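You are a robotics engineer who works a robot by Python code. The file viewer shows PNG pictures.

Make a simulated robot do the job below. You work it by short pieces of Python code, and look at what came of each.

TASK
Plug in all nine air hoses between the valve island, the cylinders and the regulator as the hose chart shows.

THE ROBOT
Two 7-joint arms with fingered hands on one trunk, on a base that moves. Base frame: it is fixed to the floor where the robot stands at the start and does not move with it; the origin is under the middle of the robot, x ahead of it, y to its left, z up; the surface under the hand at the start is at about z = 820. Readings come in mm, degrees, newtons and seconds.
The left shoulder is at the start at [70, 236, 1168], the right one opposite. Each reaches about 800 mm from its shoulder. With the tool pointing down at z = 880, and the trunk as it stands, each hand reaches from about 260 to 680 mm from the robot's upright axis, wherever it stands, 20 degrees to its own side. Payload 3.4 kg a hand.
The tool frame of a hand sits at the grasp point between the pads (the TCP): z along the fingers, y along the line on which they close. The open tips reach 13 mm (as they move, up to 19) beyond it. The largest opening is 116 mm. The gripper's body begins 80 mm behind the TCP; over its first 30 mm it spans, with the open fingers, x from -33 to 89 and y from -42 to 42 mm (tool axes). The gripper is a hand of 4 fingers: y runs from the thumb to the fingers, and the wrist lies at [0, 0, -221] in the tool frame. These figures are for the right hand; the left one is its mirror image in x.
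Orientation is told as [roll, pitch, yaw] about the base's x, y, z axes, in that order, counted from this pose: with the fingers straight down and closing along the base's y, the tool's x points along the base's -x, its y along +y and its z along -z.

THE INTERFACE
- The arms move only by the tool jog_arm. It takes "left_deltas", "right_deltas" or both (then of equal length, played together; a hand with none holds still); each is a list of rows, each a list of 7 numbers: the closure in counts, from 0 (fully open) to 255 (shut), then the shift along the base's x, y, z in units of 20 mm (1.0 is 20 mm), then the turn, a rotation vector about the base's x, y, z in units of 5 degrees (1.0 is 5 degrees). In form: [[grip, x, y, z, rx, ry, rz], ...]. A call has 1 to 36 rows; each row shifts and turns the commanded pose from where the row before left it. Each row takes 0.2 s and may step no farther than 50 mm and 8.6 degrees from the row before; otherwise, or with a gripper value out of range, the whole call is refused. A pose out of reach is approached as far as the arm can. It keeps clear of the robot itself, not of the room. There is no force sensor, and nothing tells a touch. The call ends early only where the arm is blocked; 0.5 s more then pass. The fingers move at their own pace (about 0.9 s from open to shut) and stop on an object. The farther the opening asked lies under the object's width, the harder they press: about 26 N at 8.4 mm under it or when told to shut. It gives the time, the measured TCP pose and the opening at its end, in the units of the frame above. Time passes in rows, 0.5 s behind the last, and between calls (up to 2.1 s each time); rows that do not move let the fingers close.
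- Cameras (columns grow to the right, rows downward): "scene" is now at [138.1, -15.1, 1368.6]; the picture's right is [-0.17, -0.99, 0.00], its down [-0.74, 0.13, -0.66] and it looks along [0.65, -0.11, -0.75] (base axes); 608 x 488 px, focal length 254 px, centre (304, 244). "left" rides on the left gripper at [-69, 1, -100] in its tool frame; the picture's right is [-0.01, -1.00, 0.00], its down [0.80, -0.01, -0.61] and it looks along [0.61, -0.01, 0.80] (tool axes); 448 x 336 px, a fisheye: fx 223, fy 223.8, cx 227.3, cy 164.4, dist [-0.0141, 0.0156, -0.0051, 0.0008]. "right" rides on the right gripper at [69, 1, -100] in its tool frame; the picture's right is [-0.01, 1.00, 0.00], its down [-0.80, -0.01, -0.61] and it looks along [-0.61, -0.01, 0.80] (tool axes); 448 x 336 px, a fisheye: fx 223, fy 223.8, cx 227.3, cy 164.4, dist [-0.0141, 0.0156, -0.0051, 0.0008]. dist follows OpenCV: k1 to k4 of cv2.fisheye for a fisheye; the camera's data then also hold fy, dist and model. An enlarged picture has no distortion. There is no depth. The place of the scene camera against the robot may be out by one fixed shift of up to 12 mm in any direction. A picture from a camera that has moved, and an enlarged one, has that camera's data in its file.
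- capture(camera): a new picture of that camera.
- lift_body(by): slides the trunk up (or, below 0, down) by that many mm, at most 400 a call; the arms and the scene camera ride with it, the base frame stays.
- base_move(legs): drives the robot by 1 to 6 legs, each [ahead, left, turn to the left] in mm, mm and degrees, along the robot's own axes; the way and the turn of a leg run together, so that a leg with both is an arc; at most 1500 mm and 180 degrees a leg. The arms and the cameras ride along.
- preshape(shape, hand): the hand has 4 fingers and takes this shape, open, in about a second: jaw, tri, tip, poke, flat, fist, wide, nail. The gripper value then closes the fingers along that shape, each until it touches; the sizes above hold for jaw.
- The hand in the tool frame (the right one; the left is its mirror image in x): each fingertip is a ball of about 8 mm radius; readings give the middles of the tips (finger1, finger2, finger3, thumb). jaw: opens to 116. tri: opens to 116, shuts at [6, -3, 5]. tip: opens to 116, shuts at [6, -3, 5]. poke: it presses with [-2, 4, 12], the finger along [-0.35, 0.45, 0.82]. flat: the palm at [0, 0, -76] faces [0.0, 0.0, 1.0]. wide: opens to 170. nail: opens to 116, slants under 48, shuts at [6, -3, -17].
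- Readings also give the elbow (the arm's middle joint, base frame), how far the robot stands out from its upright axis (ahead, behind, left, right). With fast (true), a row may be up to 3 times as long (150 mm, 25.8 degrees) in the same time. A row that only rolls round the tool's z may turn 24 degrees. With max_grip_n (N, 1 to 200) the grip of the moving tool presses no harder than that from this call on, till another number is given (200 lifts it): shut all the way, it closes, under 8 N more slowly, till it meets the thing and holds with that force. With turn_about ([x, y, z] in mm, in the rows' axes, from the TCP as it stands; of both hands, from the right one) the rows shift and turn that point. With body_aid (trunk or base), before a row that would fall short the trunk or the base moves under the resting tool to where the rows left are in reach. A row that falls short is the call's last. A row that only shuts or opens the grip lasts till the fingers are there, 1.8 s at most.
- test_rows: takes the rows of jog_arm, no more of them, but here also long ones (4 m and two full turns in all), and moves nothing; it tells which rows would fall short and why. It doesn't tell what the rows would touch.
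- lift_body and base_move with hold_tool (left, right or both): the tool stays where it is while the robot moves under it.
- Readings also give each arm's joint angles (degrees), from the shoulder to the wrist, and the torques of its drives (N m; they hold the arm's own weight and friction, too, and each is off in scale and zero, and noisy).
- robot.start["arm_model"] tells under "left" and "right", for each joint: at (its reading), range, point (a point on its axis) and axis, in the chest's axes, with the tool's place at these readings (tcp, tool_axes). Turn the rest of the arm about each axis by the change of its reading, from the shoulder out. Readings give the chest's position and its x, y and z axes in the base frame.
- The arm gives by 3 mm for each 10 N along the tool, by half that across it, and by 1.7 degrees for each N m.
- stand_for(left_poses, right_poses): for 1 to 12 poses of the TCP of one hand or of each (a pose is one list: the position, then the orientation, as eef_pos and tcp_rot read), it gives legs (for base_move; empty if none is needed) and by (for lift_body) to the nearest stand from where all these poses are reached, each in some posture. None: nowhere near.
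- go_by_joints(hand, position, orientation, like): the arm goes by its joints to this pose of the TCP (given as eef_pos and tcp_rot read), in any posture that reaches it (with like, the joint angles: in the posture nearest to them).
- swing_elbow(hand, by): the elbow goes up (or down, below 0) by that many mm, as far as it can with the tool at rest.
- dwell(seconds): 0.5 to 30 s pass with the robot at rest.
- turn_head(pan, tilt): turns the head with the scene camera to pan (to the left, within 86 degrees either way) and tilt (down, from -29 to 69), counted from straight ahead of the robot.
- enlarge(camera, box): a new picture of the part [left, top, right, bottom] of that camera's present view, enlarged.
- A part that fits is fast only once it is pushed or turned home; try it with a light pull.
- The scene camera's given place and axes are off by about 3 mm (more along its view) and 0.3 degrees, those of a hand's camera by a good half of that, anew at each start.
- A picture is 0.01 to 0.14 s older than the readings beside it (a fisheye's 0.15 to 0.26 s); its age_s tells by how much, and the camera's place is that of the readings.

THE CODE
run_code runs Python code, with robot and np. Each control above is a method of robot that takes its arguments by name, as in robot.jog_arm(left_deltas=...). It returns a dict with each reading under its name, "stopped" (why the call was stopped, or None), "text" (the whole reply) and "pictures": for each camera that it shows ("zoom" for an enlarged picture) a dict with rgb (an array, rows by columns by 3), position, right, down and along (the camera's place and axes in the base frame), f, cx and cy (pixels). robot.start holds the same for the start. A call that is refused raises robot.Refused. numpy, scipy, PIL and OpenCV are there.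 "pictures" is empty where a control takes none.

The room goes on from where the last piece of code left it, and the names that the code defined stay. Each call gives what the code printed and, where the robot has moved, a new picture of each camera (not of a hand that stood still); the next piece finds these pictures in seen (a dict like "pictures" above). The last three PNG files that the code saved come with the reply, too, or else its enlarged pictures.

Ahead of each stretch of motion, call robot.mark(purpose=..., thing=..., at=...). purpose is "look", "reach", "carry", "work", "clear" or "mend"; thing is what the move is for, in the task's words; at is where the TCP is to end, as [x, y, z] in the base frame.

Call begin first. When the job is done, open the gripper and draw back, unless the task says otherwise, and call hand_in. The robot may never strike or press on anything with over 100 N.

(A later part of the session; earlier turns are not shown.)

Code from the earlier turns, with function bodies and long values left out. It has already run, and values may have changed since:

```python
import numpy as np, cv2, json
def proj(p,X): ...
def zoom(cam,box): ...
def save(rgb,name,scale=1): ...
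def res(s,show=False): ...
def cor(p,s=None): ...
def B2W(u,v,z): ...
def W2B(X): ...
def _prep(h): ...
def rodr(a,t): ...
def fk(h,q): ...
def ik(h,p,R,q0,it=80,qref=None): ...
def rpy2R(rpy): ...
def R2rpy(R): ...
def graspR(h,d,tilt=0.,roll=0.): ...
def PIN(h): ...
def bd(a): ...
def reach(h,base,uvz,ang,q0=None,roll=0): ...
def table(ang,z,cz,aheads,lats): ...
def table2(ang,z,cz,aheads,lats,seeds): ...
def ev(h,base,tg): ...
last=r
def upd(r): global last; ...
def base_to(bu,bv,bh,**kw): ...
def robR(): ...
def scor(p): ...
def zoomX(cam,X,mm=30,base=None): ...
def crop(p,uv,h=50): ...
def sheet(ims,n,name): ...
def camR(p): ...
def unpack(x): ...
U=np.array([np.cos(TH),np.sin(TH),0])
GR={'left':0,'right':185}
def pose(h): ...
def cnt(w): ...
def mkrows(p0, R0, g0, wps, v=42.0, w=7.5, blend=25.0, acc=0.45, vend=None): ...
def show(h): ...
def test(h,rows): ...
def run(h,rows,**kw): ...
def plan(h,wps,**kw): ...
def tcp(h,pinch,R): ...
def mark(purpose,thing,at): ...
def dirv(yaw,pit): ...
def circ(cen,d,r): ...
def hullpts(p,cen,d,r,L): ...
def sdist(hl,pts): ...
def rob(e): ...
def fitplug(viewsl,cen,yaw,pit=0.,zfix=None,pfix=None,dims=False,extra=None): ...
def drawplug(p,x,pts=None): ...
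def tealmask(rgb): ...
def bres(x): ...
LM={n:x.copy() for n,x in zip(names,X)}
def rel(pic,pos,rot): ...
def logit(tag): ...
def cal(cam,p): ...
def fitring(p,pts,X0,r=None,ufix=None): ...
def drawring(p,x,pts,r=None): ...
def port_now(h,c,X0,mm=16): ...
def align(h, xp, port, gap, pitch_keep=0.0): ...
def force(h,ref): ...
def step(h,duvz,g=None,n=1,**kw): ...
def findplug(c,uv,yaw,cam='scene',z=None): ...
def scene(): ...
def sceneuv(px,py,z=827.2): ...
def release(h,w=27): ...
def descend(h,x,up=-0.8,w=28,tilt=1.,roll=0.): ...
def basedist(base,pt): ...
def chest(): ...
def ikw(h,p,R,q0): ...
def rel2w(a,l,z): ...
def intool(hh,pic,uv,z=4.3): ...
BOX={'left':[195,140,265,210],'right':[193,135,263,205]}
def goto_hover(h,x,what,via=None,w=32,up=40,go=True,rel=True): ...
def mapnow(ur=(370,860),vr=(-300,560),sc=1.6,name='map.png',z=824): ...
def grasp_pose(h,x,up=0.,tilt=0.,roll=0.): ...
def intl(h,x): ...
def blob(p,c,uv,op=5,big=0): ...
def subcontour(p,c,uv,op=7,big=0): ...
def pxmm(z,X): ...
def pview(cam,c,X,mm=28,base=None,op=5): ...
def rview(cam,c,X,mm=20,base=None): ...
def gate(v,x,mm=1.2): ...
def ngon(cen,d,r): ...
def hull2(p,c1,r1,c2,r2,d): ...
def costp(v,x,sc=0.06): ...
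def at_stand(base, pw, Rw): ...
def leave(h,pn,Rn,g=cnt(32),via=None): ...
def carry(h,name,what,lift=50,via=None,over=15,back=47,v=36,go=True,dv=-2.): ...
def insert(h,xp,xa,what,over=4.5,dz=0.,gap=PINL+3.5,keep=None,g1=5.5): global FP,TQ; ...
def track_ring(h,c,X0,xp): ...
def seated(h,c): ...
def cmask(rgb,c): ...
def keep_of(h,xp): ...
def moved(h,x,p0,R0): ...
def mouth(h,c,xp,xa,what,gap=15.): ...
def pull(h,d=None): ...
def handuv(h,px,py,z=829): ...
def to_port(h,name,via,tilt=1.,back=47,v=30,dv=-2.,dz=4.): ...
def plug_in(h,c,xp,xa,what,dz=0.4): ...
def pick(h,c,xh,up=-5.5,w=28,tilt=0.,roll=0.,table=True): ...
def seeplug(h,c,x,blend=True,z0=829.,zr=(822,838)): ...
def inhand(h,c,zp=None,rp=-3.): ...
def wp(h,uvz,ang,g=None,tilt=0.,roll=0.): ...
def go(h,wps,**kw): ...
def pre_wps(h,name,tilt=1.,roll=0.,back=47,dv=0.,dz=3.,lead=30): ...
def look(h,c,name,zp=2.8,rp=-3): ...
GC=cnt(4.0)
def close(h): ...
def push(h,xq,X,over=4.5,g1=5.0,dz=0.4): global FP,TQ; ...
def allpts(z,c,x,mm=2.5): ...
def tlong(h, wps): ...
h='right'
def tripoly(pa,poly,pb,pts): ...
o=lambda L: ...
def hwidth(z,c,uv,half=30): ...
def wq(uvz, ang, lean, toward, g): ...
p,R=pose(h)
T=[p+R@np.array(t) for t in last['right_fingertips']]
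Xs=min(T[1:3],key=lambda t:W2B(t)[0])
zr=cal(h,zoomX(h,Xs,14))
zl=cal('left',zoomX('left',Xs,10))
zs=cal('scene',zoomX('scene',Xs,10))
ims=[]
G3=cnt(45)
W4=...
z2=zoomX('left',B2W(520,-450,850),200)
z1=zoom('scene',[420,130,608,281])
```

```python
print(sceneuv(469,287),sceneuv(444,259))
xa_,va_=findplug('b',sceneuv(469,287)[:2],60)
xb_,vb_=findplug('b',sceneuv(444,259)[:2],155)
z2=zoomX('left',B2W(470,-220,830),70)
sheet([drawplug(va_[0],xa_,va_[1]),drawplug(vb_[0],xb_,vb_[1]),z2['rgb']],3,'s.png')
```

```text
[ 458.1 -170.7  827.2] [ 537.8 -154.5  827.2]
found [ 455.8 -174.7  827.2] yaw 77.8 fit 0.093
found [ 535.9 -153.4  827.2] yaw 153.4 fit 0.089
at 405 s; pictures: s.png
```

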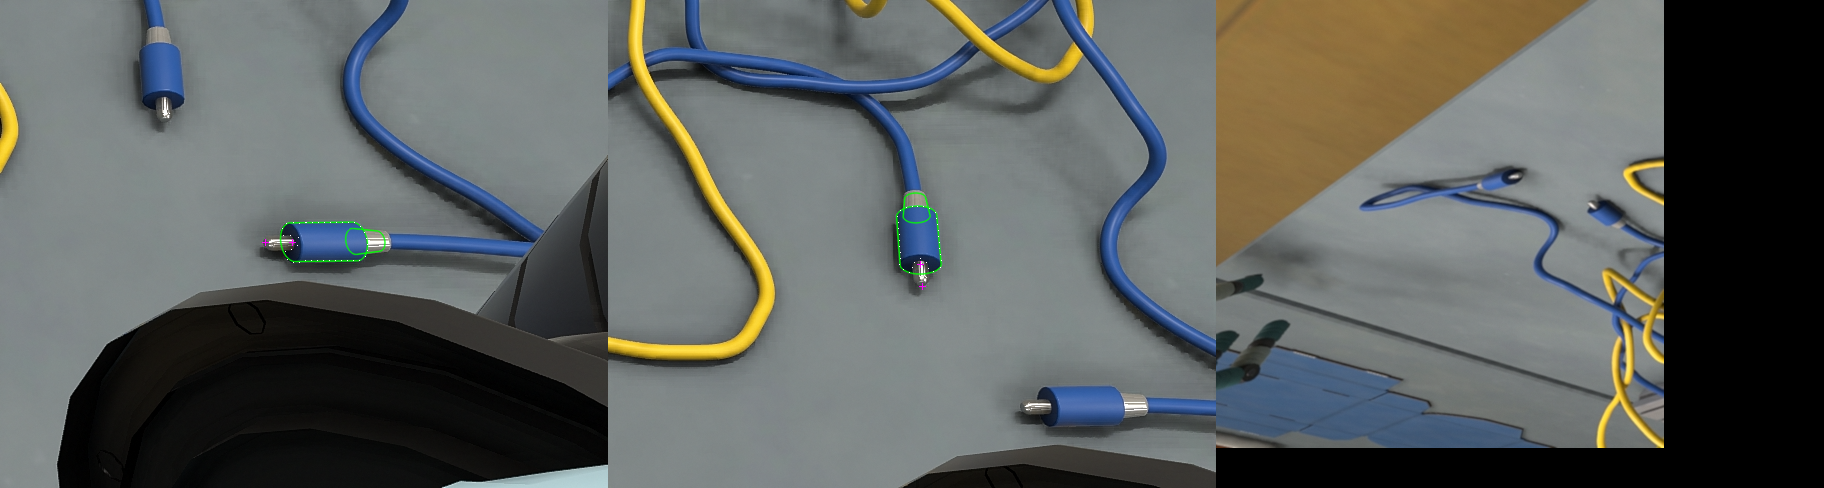

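```python
xb=xb_.copy();pg,Rg=grasp_pose(h,xb,38,0);pl_,Rl=grasp_pose(h,xb,-7)
wA=[wq((470,-470,900),70,14,95,cnt(36)),wp(h,(520,-270,915),120,cnt(30)),(pg+[0,0,22],Rg,cnt(29)),(pg,Rg,cnt(29))]
print(test(h,plan(h,wA+[(pl_,Rl,cnt(27))])).split('\n')[0][:300])
wC=[wp(h,(535,-150,848),150,tilt=3),wp(h,(535,-115,880),130,tilt=8),wp(h,(570,-50,905),95,tilt=10),wp(h,(645,-12,928),52,tilt=12),wp(h,(718,-28,935),18,tilt=12,roll=4)]+pre_wps(h,'V1b',8,6,dv=-3,lead=20)
print(tlong(h,wA+[(pl_,Rl,cnt(26))]+wC).split('\n')[0][:300])
```

```text
every row is in reach
every row is in reach
at 405 s; pictures: scene
```

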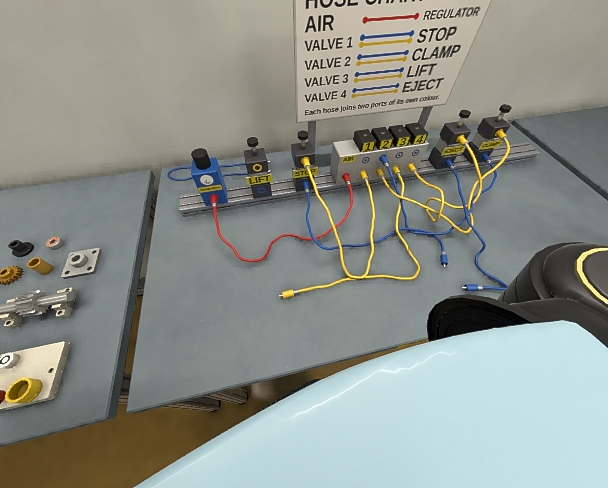

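```python
mark('reach','blue hose for STOP, second plug',pl_);go(h,wA)
xh,vh=seeplug(h,'b',xb)
sheet([drawplug(vh[0],xh,vh[1]),zoom(h,[130,20,330,220])['rgb']],2,'s.png')
```

```text
right pinch [ 537.8 -152.2  866.1] ang 153.0 tilt 0.3 roll -0.2 w 29.3 q [55, 118, -82, 122, -88, 62, -44] el [ 292.  -221.1 1235.2] t 408.9
hand sees [ 536.3 -153.8  828.5] [153.3   0.1] fit 0.025
  blended [ 536.5 -153.9  828.7] [153.3  -0.1]
at 409 s; pictures: scene, right, s.png
```

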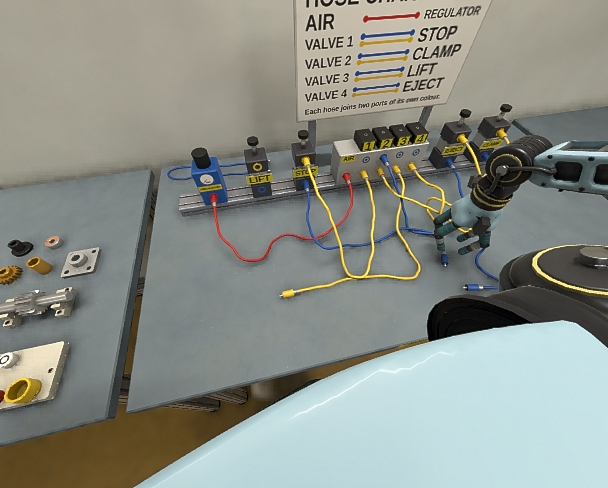

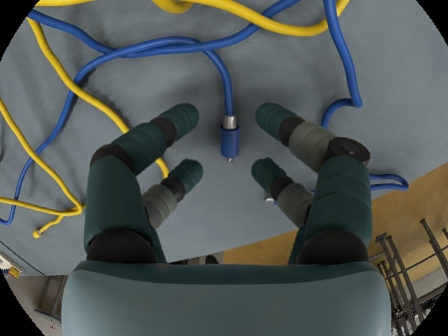

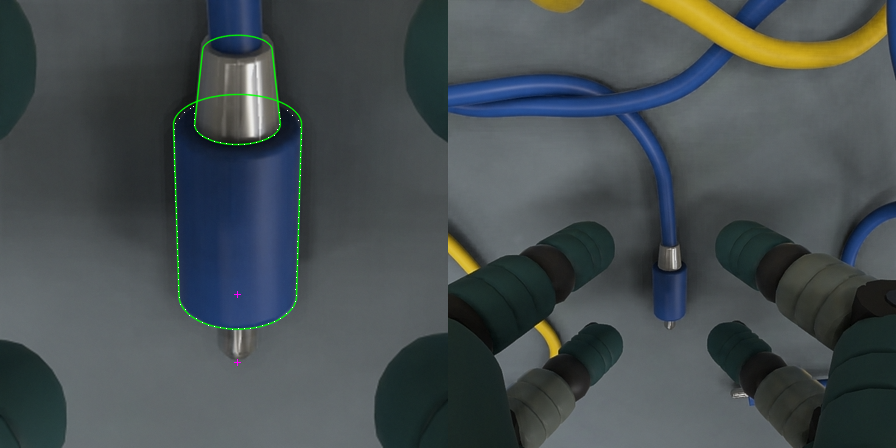

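```python
xg=xh.copy();xg[:3]-=0.8*bd(xh[3])
ok=pick(h,'b',xg,up=-6.8,w=27,tilt=-0.5);print(ok,last['right_fingertips'])
zw=zoom(h,[160,70,300,210]);save(zw['rgb'],'g.png')
```

```text
right pinch [ 541.2 -156.2  828.5] ang 153.5 tilt -0.7 roll 0.2 w 26.8 q [54, 114, -88, 119, -93, 56, -42] el [ 309.8 -225.8 1223.4] t 410.3
contact [-1.6  1.7 -6.5]
plug [ 535.8 -153.7  828.7] yaw/pit [153.4   1.1] in tool [ 5.9  0.1 -0.3] rel pitch 1.8 yaw -0.1 fit 0.044
right pinch [ 539.7 -157.7  827. ] ang 153.6 tilt -0.6 roll 0.6 w 12.1 q [54, 114, -88, 119, -93, 56, -42] el [ 311.2 -229.8 1222.4] t 411.2
plug [ 533.9 -157.5  827.4] yaw/pit [154.8   0.9] in tool [ 5.3  2.4 -0.4] rel pitch 1.5 yaw 1.2 fit 0.053
True [[19.3, 7.6, 1.5], [-19.0, 14.7, 4.1], [-19.4, -8.9, 3.4], [18.6, -9.3, 4.1]]
at 411 s; pictures: scene, right, s.png, g.png
```

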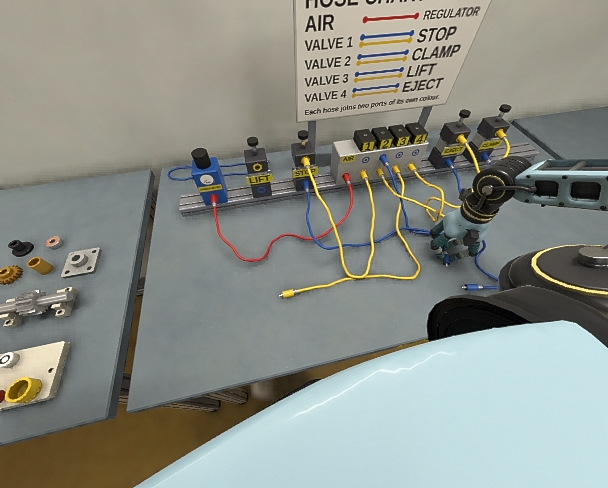

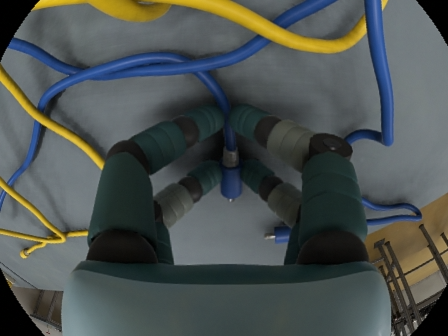

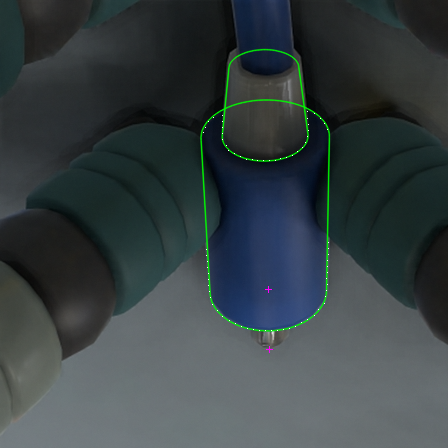

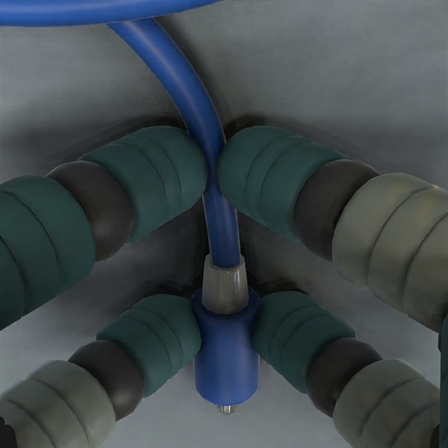

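```python
mark('carry','blue hose, second plug to valve 1',tcp(h,LM['V1b']-16*U,graspR(h,U,4)))
wC=[wp(h,(538,-154,848),151,tilt=3),wp(h,(535,-115,880),130,tilt=8),wp(h,(570,-50,905),95,tilt=10),wp(h,(645,-12,928),52,tilt=12),wp(h,(718,-28,935),18,tilt=12,roll=4)]+pre_wps(h,'V1b',8,6,dv=-3,lead=20)
go(h,wC,v=26,w=7)
xp,xa=look(h,'b','V1b',2.3,0)
```

```text
right pinch [772.9 -41.2 922.8] ang -0.9 tilt 7.6 roll 5.6 w 11.0 q [59, 79, -60, 96, -95, 81, 121] el [ 448.1 -191.  1144.5] t 417.1
plug [777.6 -39.7 922.1] yaw/pit [0.1 5.6] in tool [4.6 1.4 1.4] rel pitch -2.1 yaw 0.8 fit 0.033
  blended [778.1 -39.7 921.7] [0.1 5.9] [5.  1.4 1.9]
port [817.7 -41.5 924.9] fit 0.039
   off map [-3.8 -2.7  2.3]
at 419 s; pictures: scene, right, s.png
```

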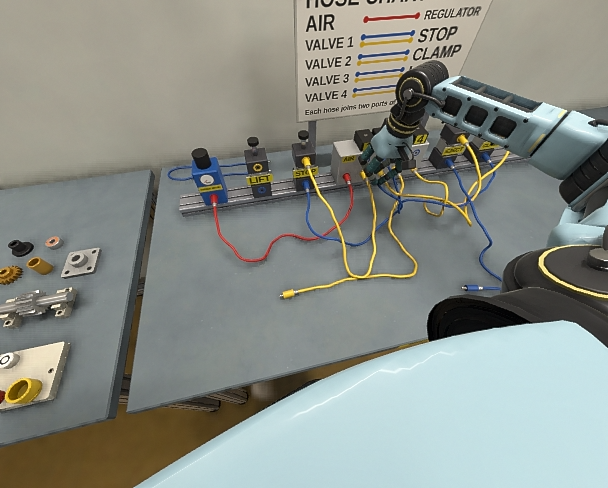

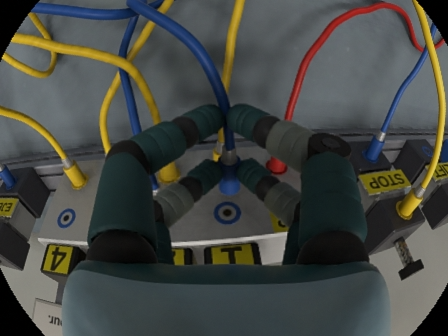

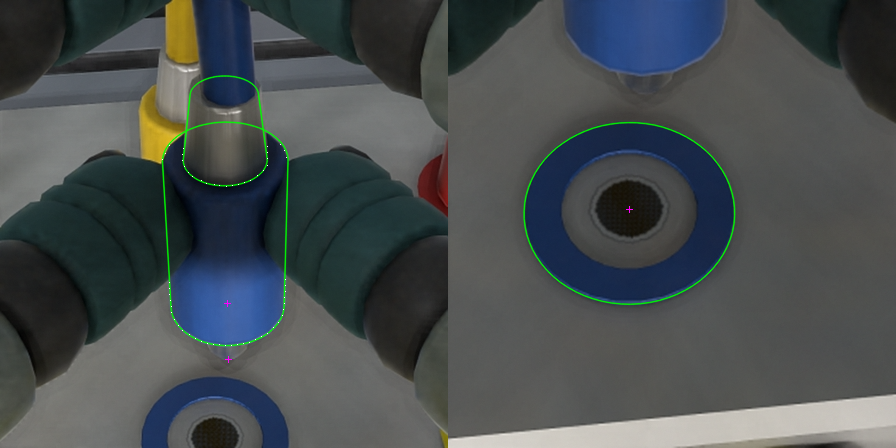

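```python
ok=plug_in(h,'b',xp,xa,'blue hose into valve 1',dz=1.1)
```

```text
right pinch [785.7 -44.6 925.8] ang -1.0 tilt 1.7 roll 5.6 w 10.9 q [66, 72, -63, 85, -94, 89, 117] el [ 472.8 -173.4 1140.8] t 420.6
ring [818.2 -41.8 924.2] fit 0.024 165
front minus ring [-15.7  -1.3   0. ] [-0.  0.]
right pinch [795.  -41.3 929.2] ang -1.0 tilt 1.7 roll 5.6 w 10.8 q [67, 69, -63, 81, -94, 90, 116] el [ 485.  -161.3 1137.2] t 422.7
corr [15.7  1.3  1.1] entry force [ 8.1  0.7 -1.5]
right pinch [806.3 -40.5 930.8] ang -1.0 tilt 1.8 roll 5.5 w 8.6 q [68, 67, -63, 78, -95, 91, 114] el [ 488.9 -159.6 1134.2] t 423.8
force [ 5.7  0.8 -3.4]
at 424 s; pictures: scene, right, s.png
```

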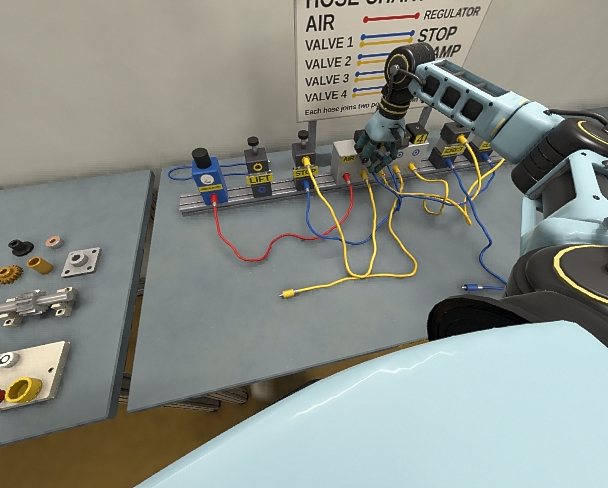

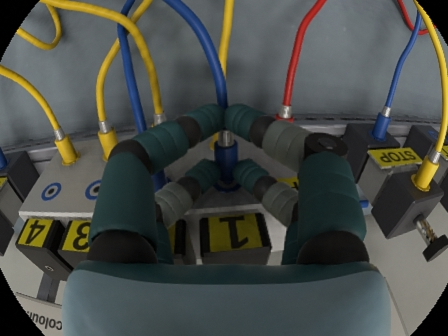

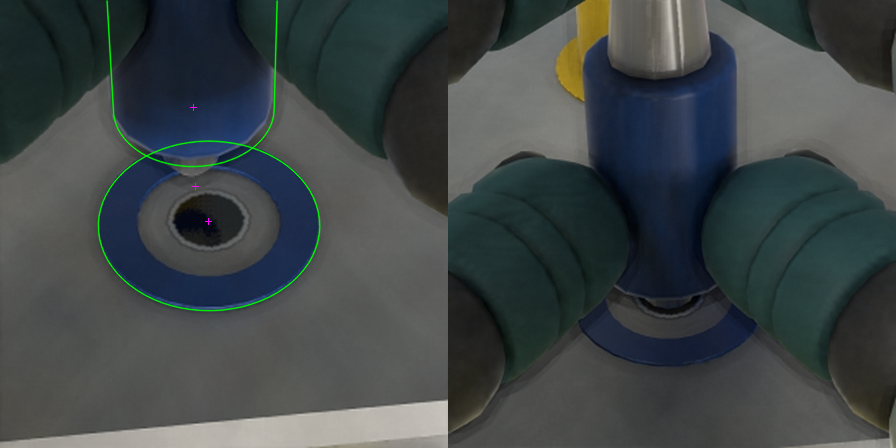

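```python
p,R=pose(h);T=[W2B(p+R@np.array(t)) for t in last['right_fingertips']];print(T,last['right_fingertips'])
c0=B2W(800,-41,925)
zr=cal(h,zoomX(h,c0,28));x0=np.r_[c0,0,0];va=allpts(zr,'b',x0,4);x9,e=fitplug([va],c0,0,0);va=gate(va,x9);x9,e=fitplug([va],x9[:3],x9[3],x9[4]);print(W2B(x9[:3]),x9[3:],intl(h,x9),e)
print('front',W2B(x9[:3]+11.75*dirv(x9[3],x9[4])),'tip',W2B(x9[:3]+22*dirv(x9[3],x9[4])))
zs=cal('scene',zoomX('scene',c0,20));zl=zoomX('left',c0,20)
sheet([drawplug(zr,x9,va[1]),zs['rgb'],zoom(h,[170,80,290,200])['rgb']],3,'s.png')
```

```text
[array([768.6, -34.4, 933. ]), array([806.8, -29.6, 932.8]), array([806. , -53.1, 931.4]), array([769.5, -47.7, 930.5])] [[18.8, 5.7, 2.2], [-19.3, 11.0, 4.1], [-18.9, -12.5, 3.2], [17.7, -7.7, 3.4]]
[801.5 -40.3 926. ] [0.5 6. ] [-5.  -0.4  4.6] 0.088
front [813.2 -40.2 927.2] tip [823.4 -40.1 928.3]
at 424 s; pictures: s.png
```

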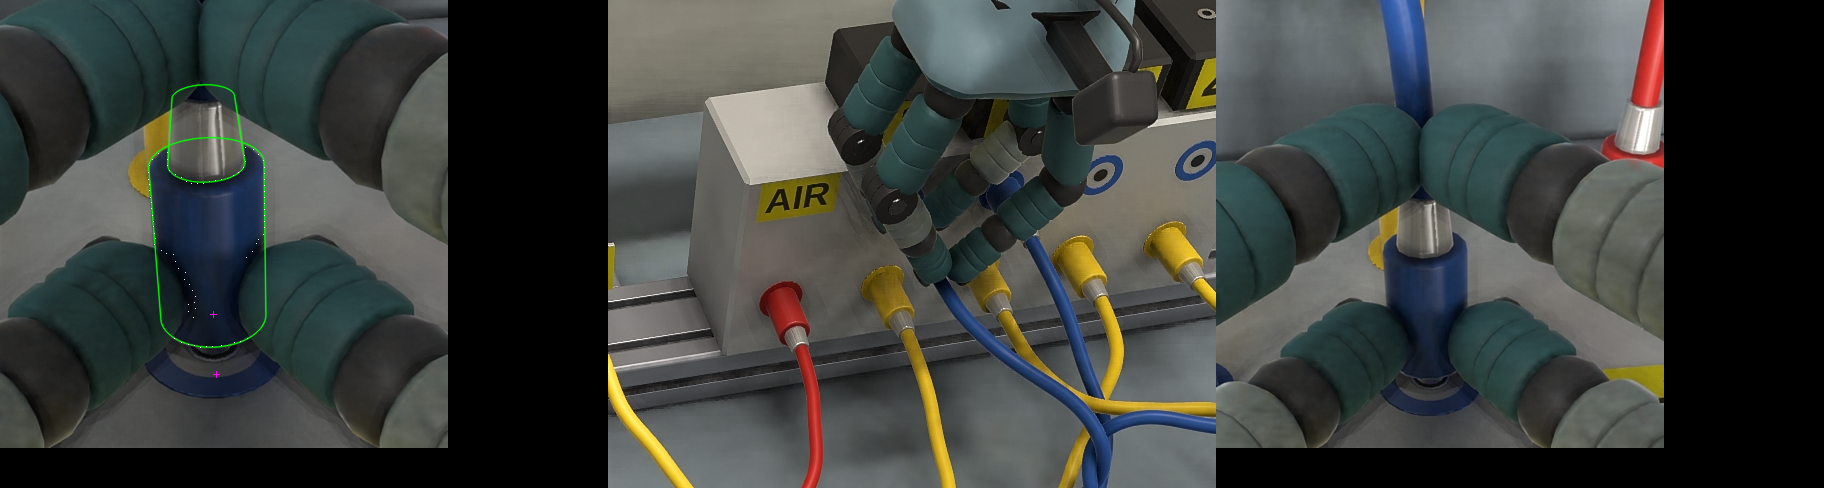

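```python
mark('mend','blue hose into valve 1, plug slid in the pinch',pose(h)[0]+B2W(-8.5,-0.7,-6.2))
d=B2W(-8.5,-0.7,-6.4)/20
run(h,[[cnt(19),0,0,0,0,0,0],[cnt(19),*map(float,d*0.55),0,0,0],[cnt(19),*map(float,d*0.45),0,0,0],[cnt(19),0,0,0,0,0,0],[GC,0,0,0,0,0,0],[GC,0,0,0,0,0,0]],max_grip_n=22)
print(last['right_fingertips'],force(h,TQ))
zA=zoom(h,BOX[h]);save(zA['rgb'],'g.png')
x9,v9=inhand(h,'b');sheet([drawplug(v9[0],x9,v9[1])],1,'s.png')
```

```text
right pinch [799.6 -42.6 920.9] ang -1.2 tilt 1.6 roll 5.5 w 6.4 q [66, 69, -63, 81, -95, 89, 116] el [ 480.6 -167.2 1136. ] t 426.8
[[19.1, 7.7, 2.9], [-19.3, 13.1, 4.6], [-19.3, -10.4, 4.7], [18.0, -9.6, 4.3]] [-1.3 -0.4  1.1]
plug [802.7 -41.5 924. ] yaw/pit [2.  3.1] in tool [ 3.2  1.4 -2.9] rel pitch 1.2 yaw 3.3 fit 0.076
at 427 s; pictures: scene, right, g.png, s.png
```

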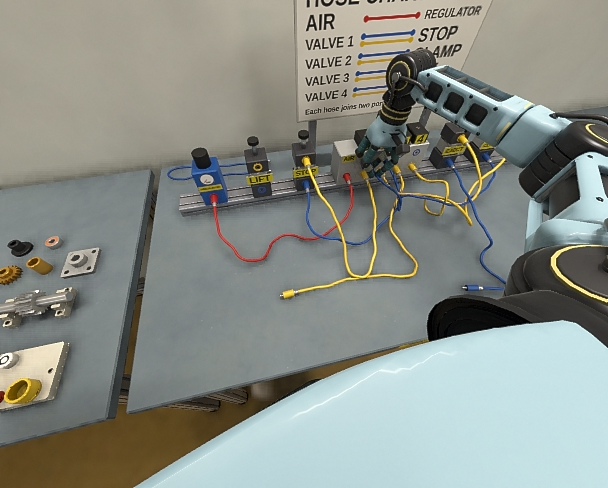

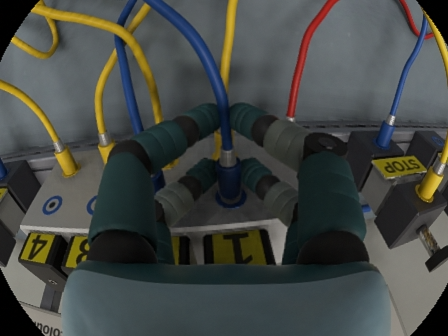

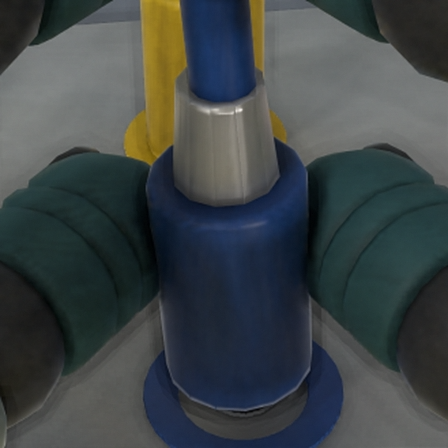

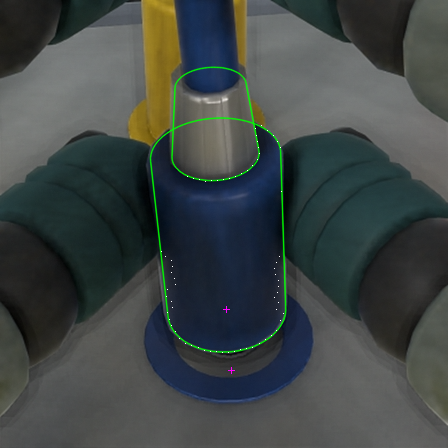

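```python
mark('work','blue hose into valve 1',pose(h)[0]+4*U)
step(h,(8.5,0.3,1.2),n=3);FP=force(h,TQ);print(FP,last['right_fingertips'])
zA=zoom(h,BOX[h]);save(zA['rgb'],'g.png')
```

```text
right pinch [805.4 -41.1 922.4] ang -1.3 tilt 1.5 roll 5.4 w 6.6 q [67, 67, -63, 78, -96, 90, 115] el [ 491.7 -157.  1133. ] t 428.1
[10.2 -0.1  2.2] [[19.1, 7.7, 2.9], [-19.3, 13.1, 4.6], [-19.3, -10.4, 4.7], [18.8, -9.5, 4.0]]
at 428 s; pictures: scene, right, g.png
```

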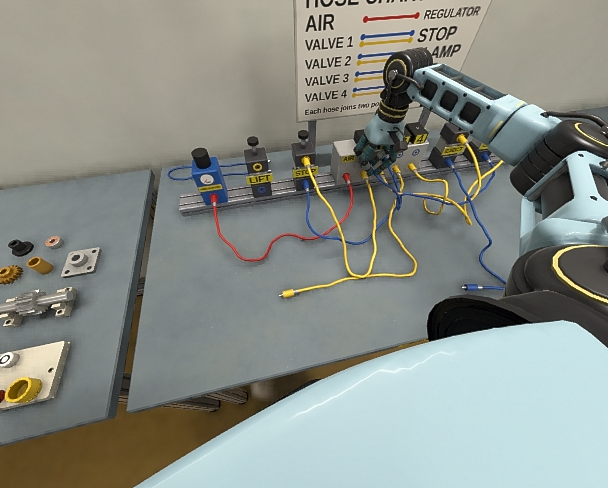

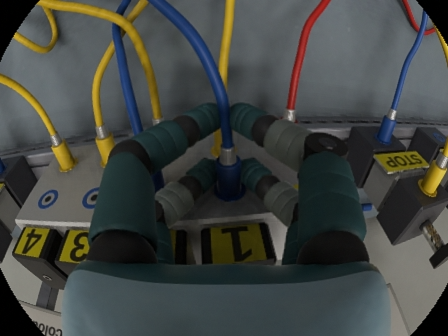

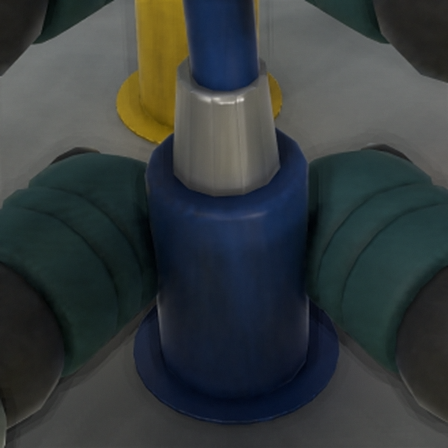

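```python
zB=pull(h,7.5);save(zB['rgb'],'g.png')
xb,vb=findplug('b',(456,-175),78);sheet([drawplug(vb[0],xb,vb[1])],1,'s.png')
```

```text
right pinch [803.5 -41.4 921.5] ang -1.5 tilt 1.6 roll 5.5 w 6.7 q [66, 68, -63, 80, -95, 90, 116] el [ 489.1 -158.5 1135.8] t 428.9
pulled 7.5 force [-6.  -0.1  2.7]
found [ 455.9 -173.3  827.2] yaw 77.2 fit 0.093
at 429 s; pictures: scene, g.png, s.png
```

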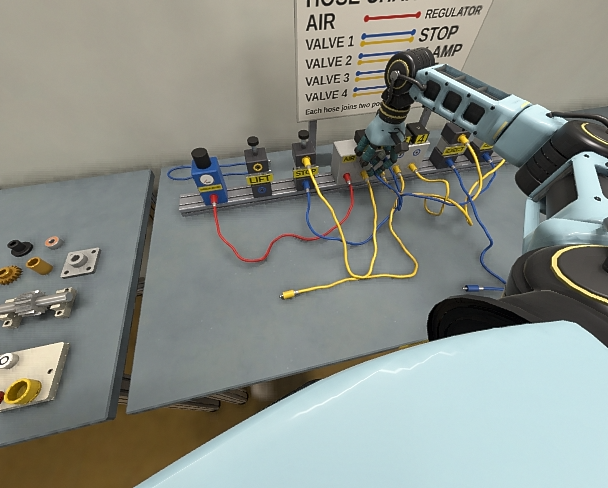

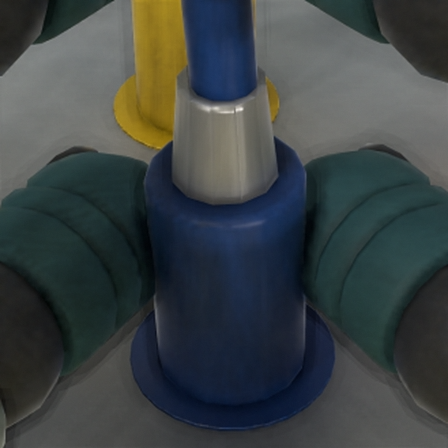

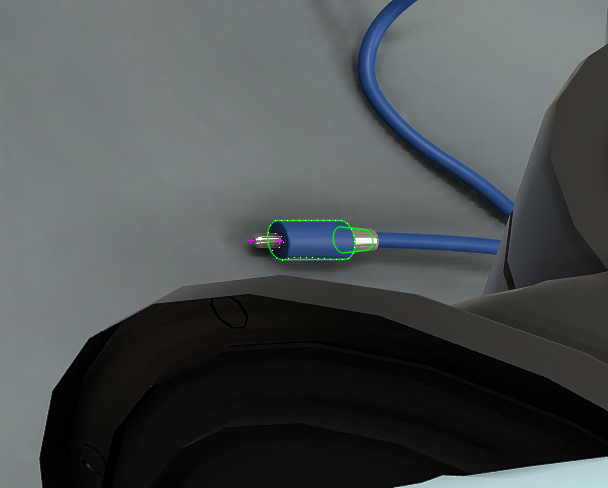

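```python
p,R=pose(h);pg,Rg=grasp_pose(h,xb,36,0);pl_,Rl=grasp_pose(h,xb,-7.5)
g0=GR[h];GR[h]=cnt(27)
wA=[(p-28*R[:,2]-14*U,R,cnt(27)),wp(h,(720,-70,985),8,cnt(28)),wp(h,(560,-165,940),50,cnt(29)),(pg+[0,0,22],Rg,cnt(29)),(pg,Rg,cnt(29))]
t=test(h,plan(h,wA+[(pl_,Rl,cnt(27))]));print(t.split('\n')[0][:300])
wC=[wp(h,(458,-172,848),76,tilt=3),wp(h,(500,-150,895),58,tilt=6),wp(h,(610,-155,950),25,tilt=8),wp(h,(710,-180,950),5,tilt=7)]+pre_wps(h,'V4b',4,0,dv=-3,lead=22)
t2=tlong(h,wA+[(pl_,Rl,cnt(26))]+wC);print(t2.split('\n')[0][:300]);GR[h]=g0
if t.startswith('every') and t2.startswith('every'):
    release(h);mark('reach','blue hose for valve 4, second plug',pl_);go(h,wA)
    xh,vh=seeplug(h,'b',xb)
    sheet([drawplug(vh[0],xh,vh[1]),zoom(h,[130,20,330,220])['rgb']],2,'s.png')
```

```text
every row is in reach
every row is in reach
right pinch [802.6 -41.3 922.8] ang -1.5 tilt 1.6 roll 5.5 w 27.2 q [66, 68, -63, 80, -95, 90, 116] el [ 483.6 -163.1 1137.1] t 430.0
right pinch [ 452.9 -175.6  866.2] ang 77.6 tilt 0.2 roll -0.1 w 29.0 q [67, 141, -100, 132, -92, 60, 17] el [ 184.3 -192.8 1245.3] t 433.7
hand sees [ 454.3 -172.9  830. ] [75.7 -3.3] fit 0.031
  blended [ 454.4 -172.6  829.5] [75.7 -3. ]
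at 434 s; pictures: scene, right, s.png
```

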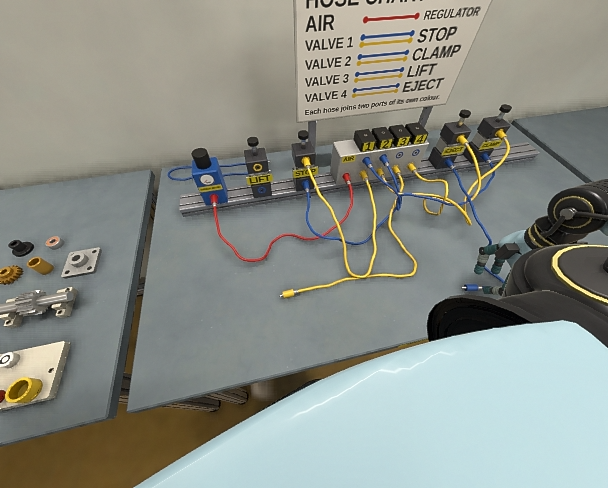

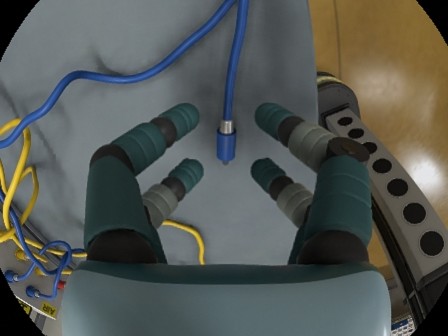

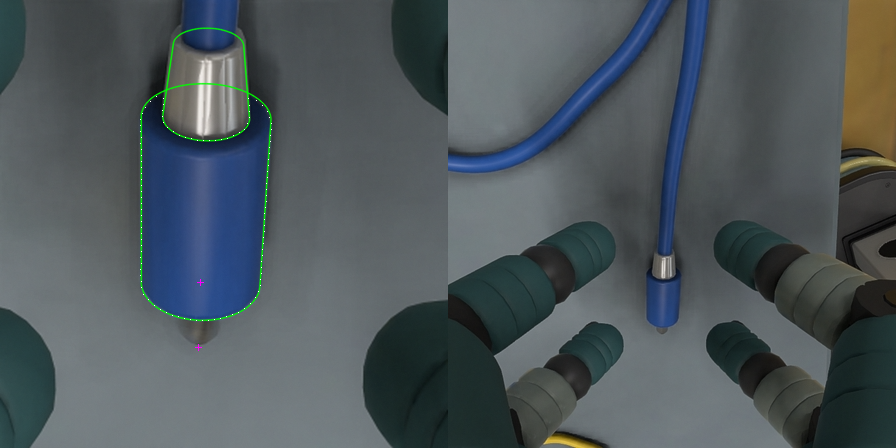

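```python
xg=xh.copy()
ok=pick(h,'b',xg,up=-8.8,w=27,tilt=-0.5);print(ok,last['right_fingertips'])
zw=zoom(h,[160,70,300,210]);save(zw['rgb'],'g.png')
```

```text
right pinch [ 453.7 -176.6  828. ] ang 75.7 tilt -0.4 roll -0.3 w 28.6 q [67, 135, -106, 129, -98, 54, 23] el [ 207.3 -204.5 1232.2] t 435.1
contact [ -1.7   2.7 -16.1]
plug [ 453.2 -172.3  828.3] yaw/pit [75.9 -2.9] in tool [ 4.   1.5 -0.4] rel pitch -2.5 yaw 0.2 fit 0.043
right pinch [ 448.6 -175.2  826.5] ang 76.0 tilt -0.2 roll 0.6 w 15.0 q [67, 135, -106, 128, -98, 55, 22] el [ 203.5 -205.6 1231.6] t 436.1
plug [ 445.  -170.5  828.8] yaw/pit [81.4 -4.2] in tool [ 3.6  4.6 -2.2] rel pitch -4.0 yaw 5.3 fit 0.049
True [[19.2, 8.2, 2.1], [-18.8, 16.3, 2.9], [-19.2, -8.2, 2.0], [18.7, -10.1, 1.9]]
at 436 s; pictures: scene, right, s.png, g.png
```

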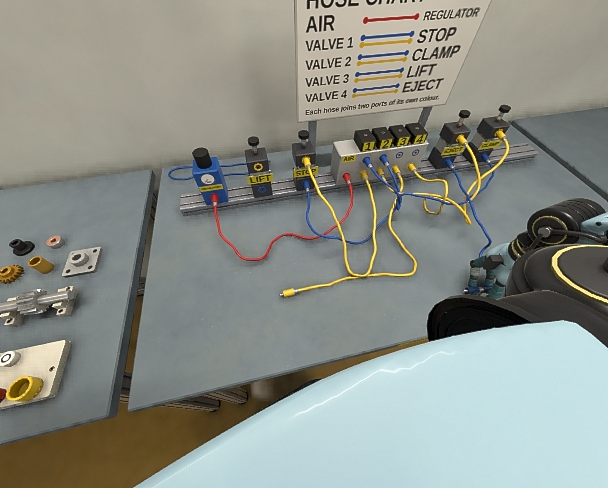

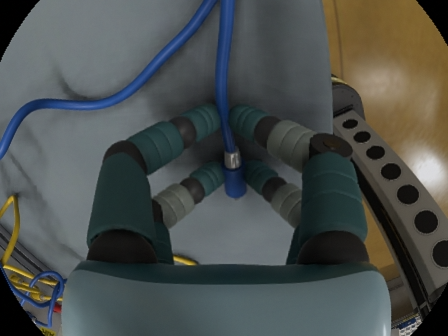

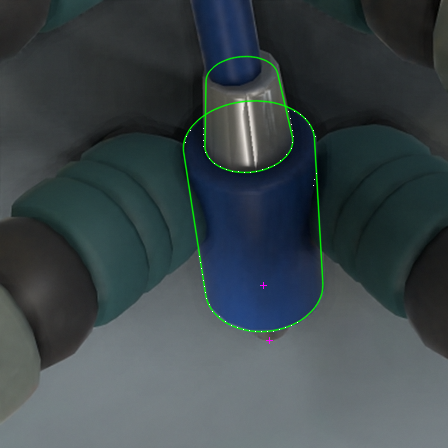

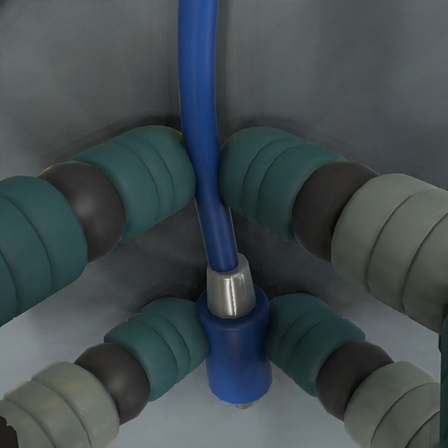

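```python
mark('carry','blue hose, second plug to valve 4',tcp(h,LM['V4b']-16*U,graspR(h,U,4)))
wC=[wp(h,(453,-173,848),76,tilt=3),wp(h,(500,-150,895),58,tilt=6),wp(h,(610,-155,950),25,tilt=8),wp(h,(710,-180,950),3,tilt=7)]+pre_wps(h,'V4b',6,0,dv=-4,dz=5,lead=22)
go(h,wC,v=28,w=7)
xp,xa=look(h,'b','V4b',1.0,-4);print(last['right_fingertips'])
```

```text
right pinch [ 781.  -191.4  921.9] ang -0.4 tilt 5.8 roll -0.5 w 13.3 q [67, 83, -68, 77, -94, 82, 98] el [ 432.1 -201.4 1158. ] t 440.1
plug [ 784.7 -188.5  923.2] yaw/pit [3.7 1.5] in tool [ 3.8  2.9 -0.9] rel pitch -4.2 yaw 4.1 fit 0.056
  blended [ 785.8 -188.5  922.3] [3.7 2.2] [4.8 3.  0.1]
port [ 820.4 -185.7  925.6] fit 0.028
   off map [-1.2 -1.4  3.4]
[[19.2, 8.2, 2.1], [-19.2, 14.4, 3.5], [-18.8, -8.7, 2.2], [18.7, -10.1, 1.9]]
at 440 s; pictures: scene, right, s.png
```

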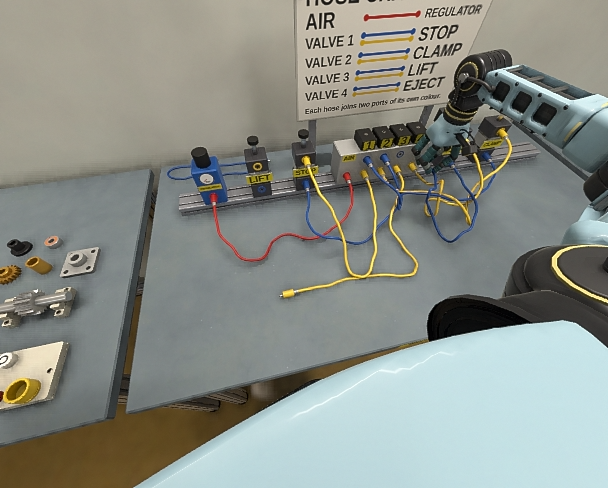

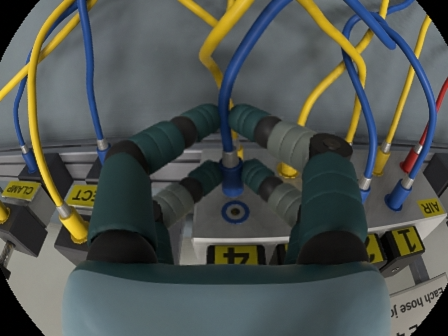

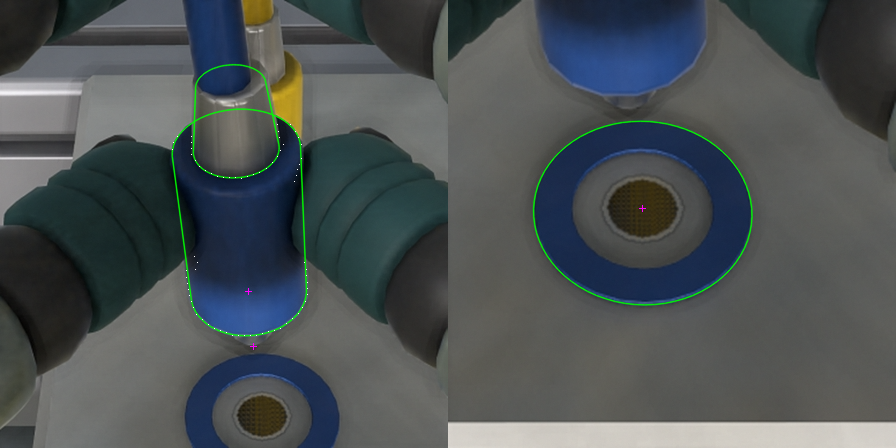

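```python
ok=plug_in(h,'b',xp,xa,'blue hose into valve 4',dz=-0.3)
```

```text
right pinch [ 788.6 -189.5  925.5] ang -4.2 tilt 3.6 roll -0.7 w 13.3 q [68, 79, -67, 72, -96, 87, 101] el [ 449.6 -191.6 1150.8] t 441.2
ring [ 819.6 -186.4  924.8] fit 0.023 165
front minus ring [-14.3  -0.5   0.9] [-0.1  0. ]
right pinch [ 794.3 -187.9  925.4] ang -4.2 tilt 3.5 roll -0.6 w 13.1 q [71, 77, -70, 69, -96, 86, 100] el [ 458.  -187.4 1153.2] t 442.2
corr [14.3  0.5 -1.2] entry force [ 4.9  1.1 -0.8]
right pinch [ 801.7 -187.6  924.9] ang -4.2 tilt 3.4 roll -0.6 w 13.1 q [72, 75, -70, 66, -96, 87, 99] el [ 465.  -180.8 1154.9] t 443.3
force [11.3  0.5 -0.7]
at 443 s; pictures: scene, right, s.png
```

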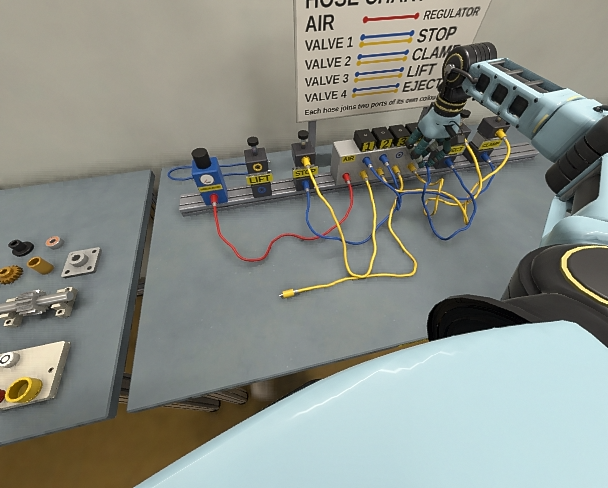

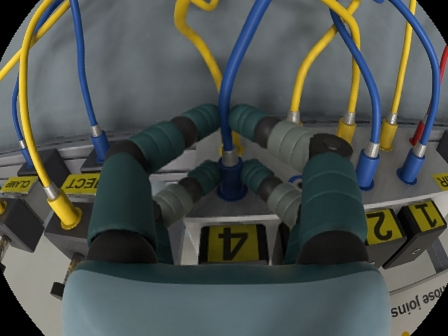

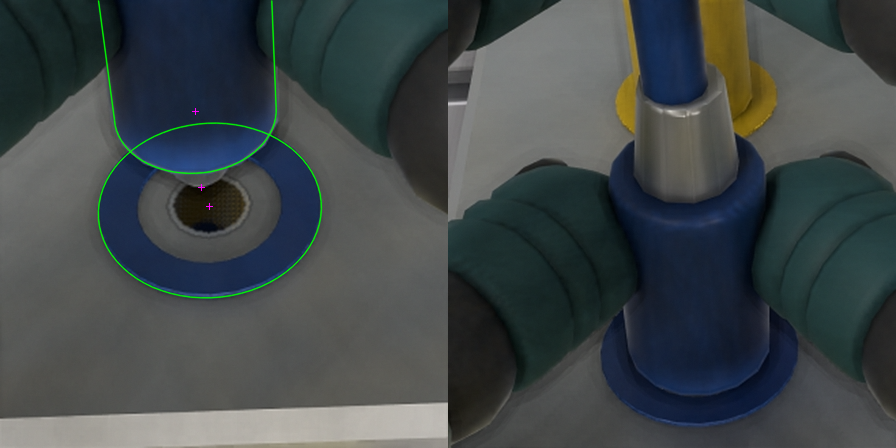

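```python
step(h,(2.5,0,0),n=2);FP=force(h,TQ);print(FP)
zA=zoom(h,BOX[h]);save(zA['rgb'],'g.png')
```

```text
right pinch [ 802.1 -187.7  925.1] ang -4.1 tilt 3.3 roll -0.7 w 13.1 q [72, 74, -70, 65, -97, 87, 99] el [ 468.8 -180.  1149.5] t 444.0
[16.4 -0.3  0.2]
at 444 s; pictures: scene, g.png
```

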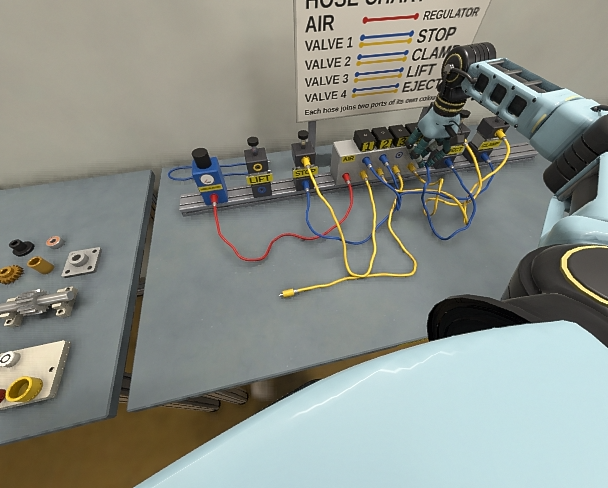

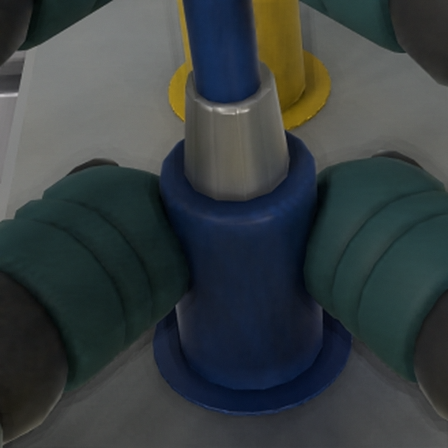

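```python
zB=pull(h,10.0)
z1=zoom('scene',[155,125,295,237]);z2=zoomX('left',B2W(960,380,830),130)
sheet([zB['rgb'],z1['rgb'],z2['rgb']],3,'s.png')
_=mapnow(ur=(420,1060),vr=(-300,600),sc=1.4)
```

```text
right pinch [ 801.  -187.1  925. ] ang -4.1 tilt 3.8 roll -0.5 w 13.1 q [71, 76, -70, 68, -96, 86, 100] el [ 456.8 -184.6 1152.6] t 445.0
pulled 10.0 force [-4.6  3.1 -1.3]
at 445 s; pictures: scene, s.png, map.png
```

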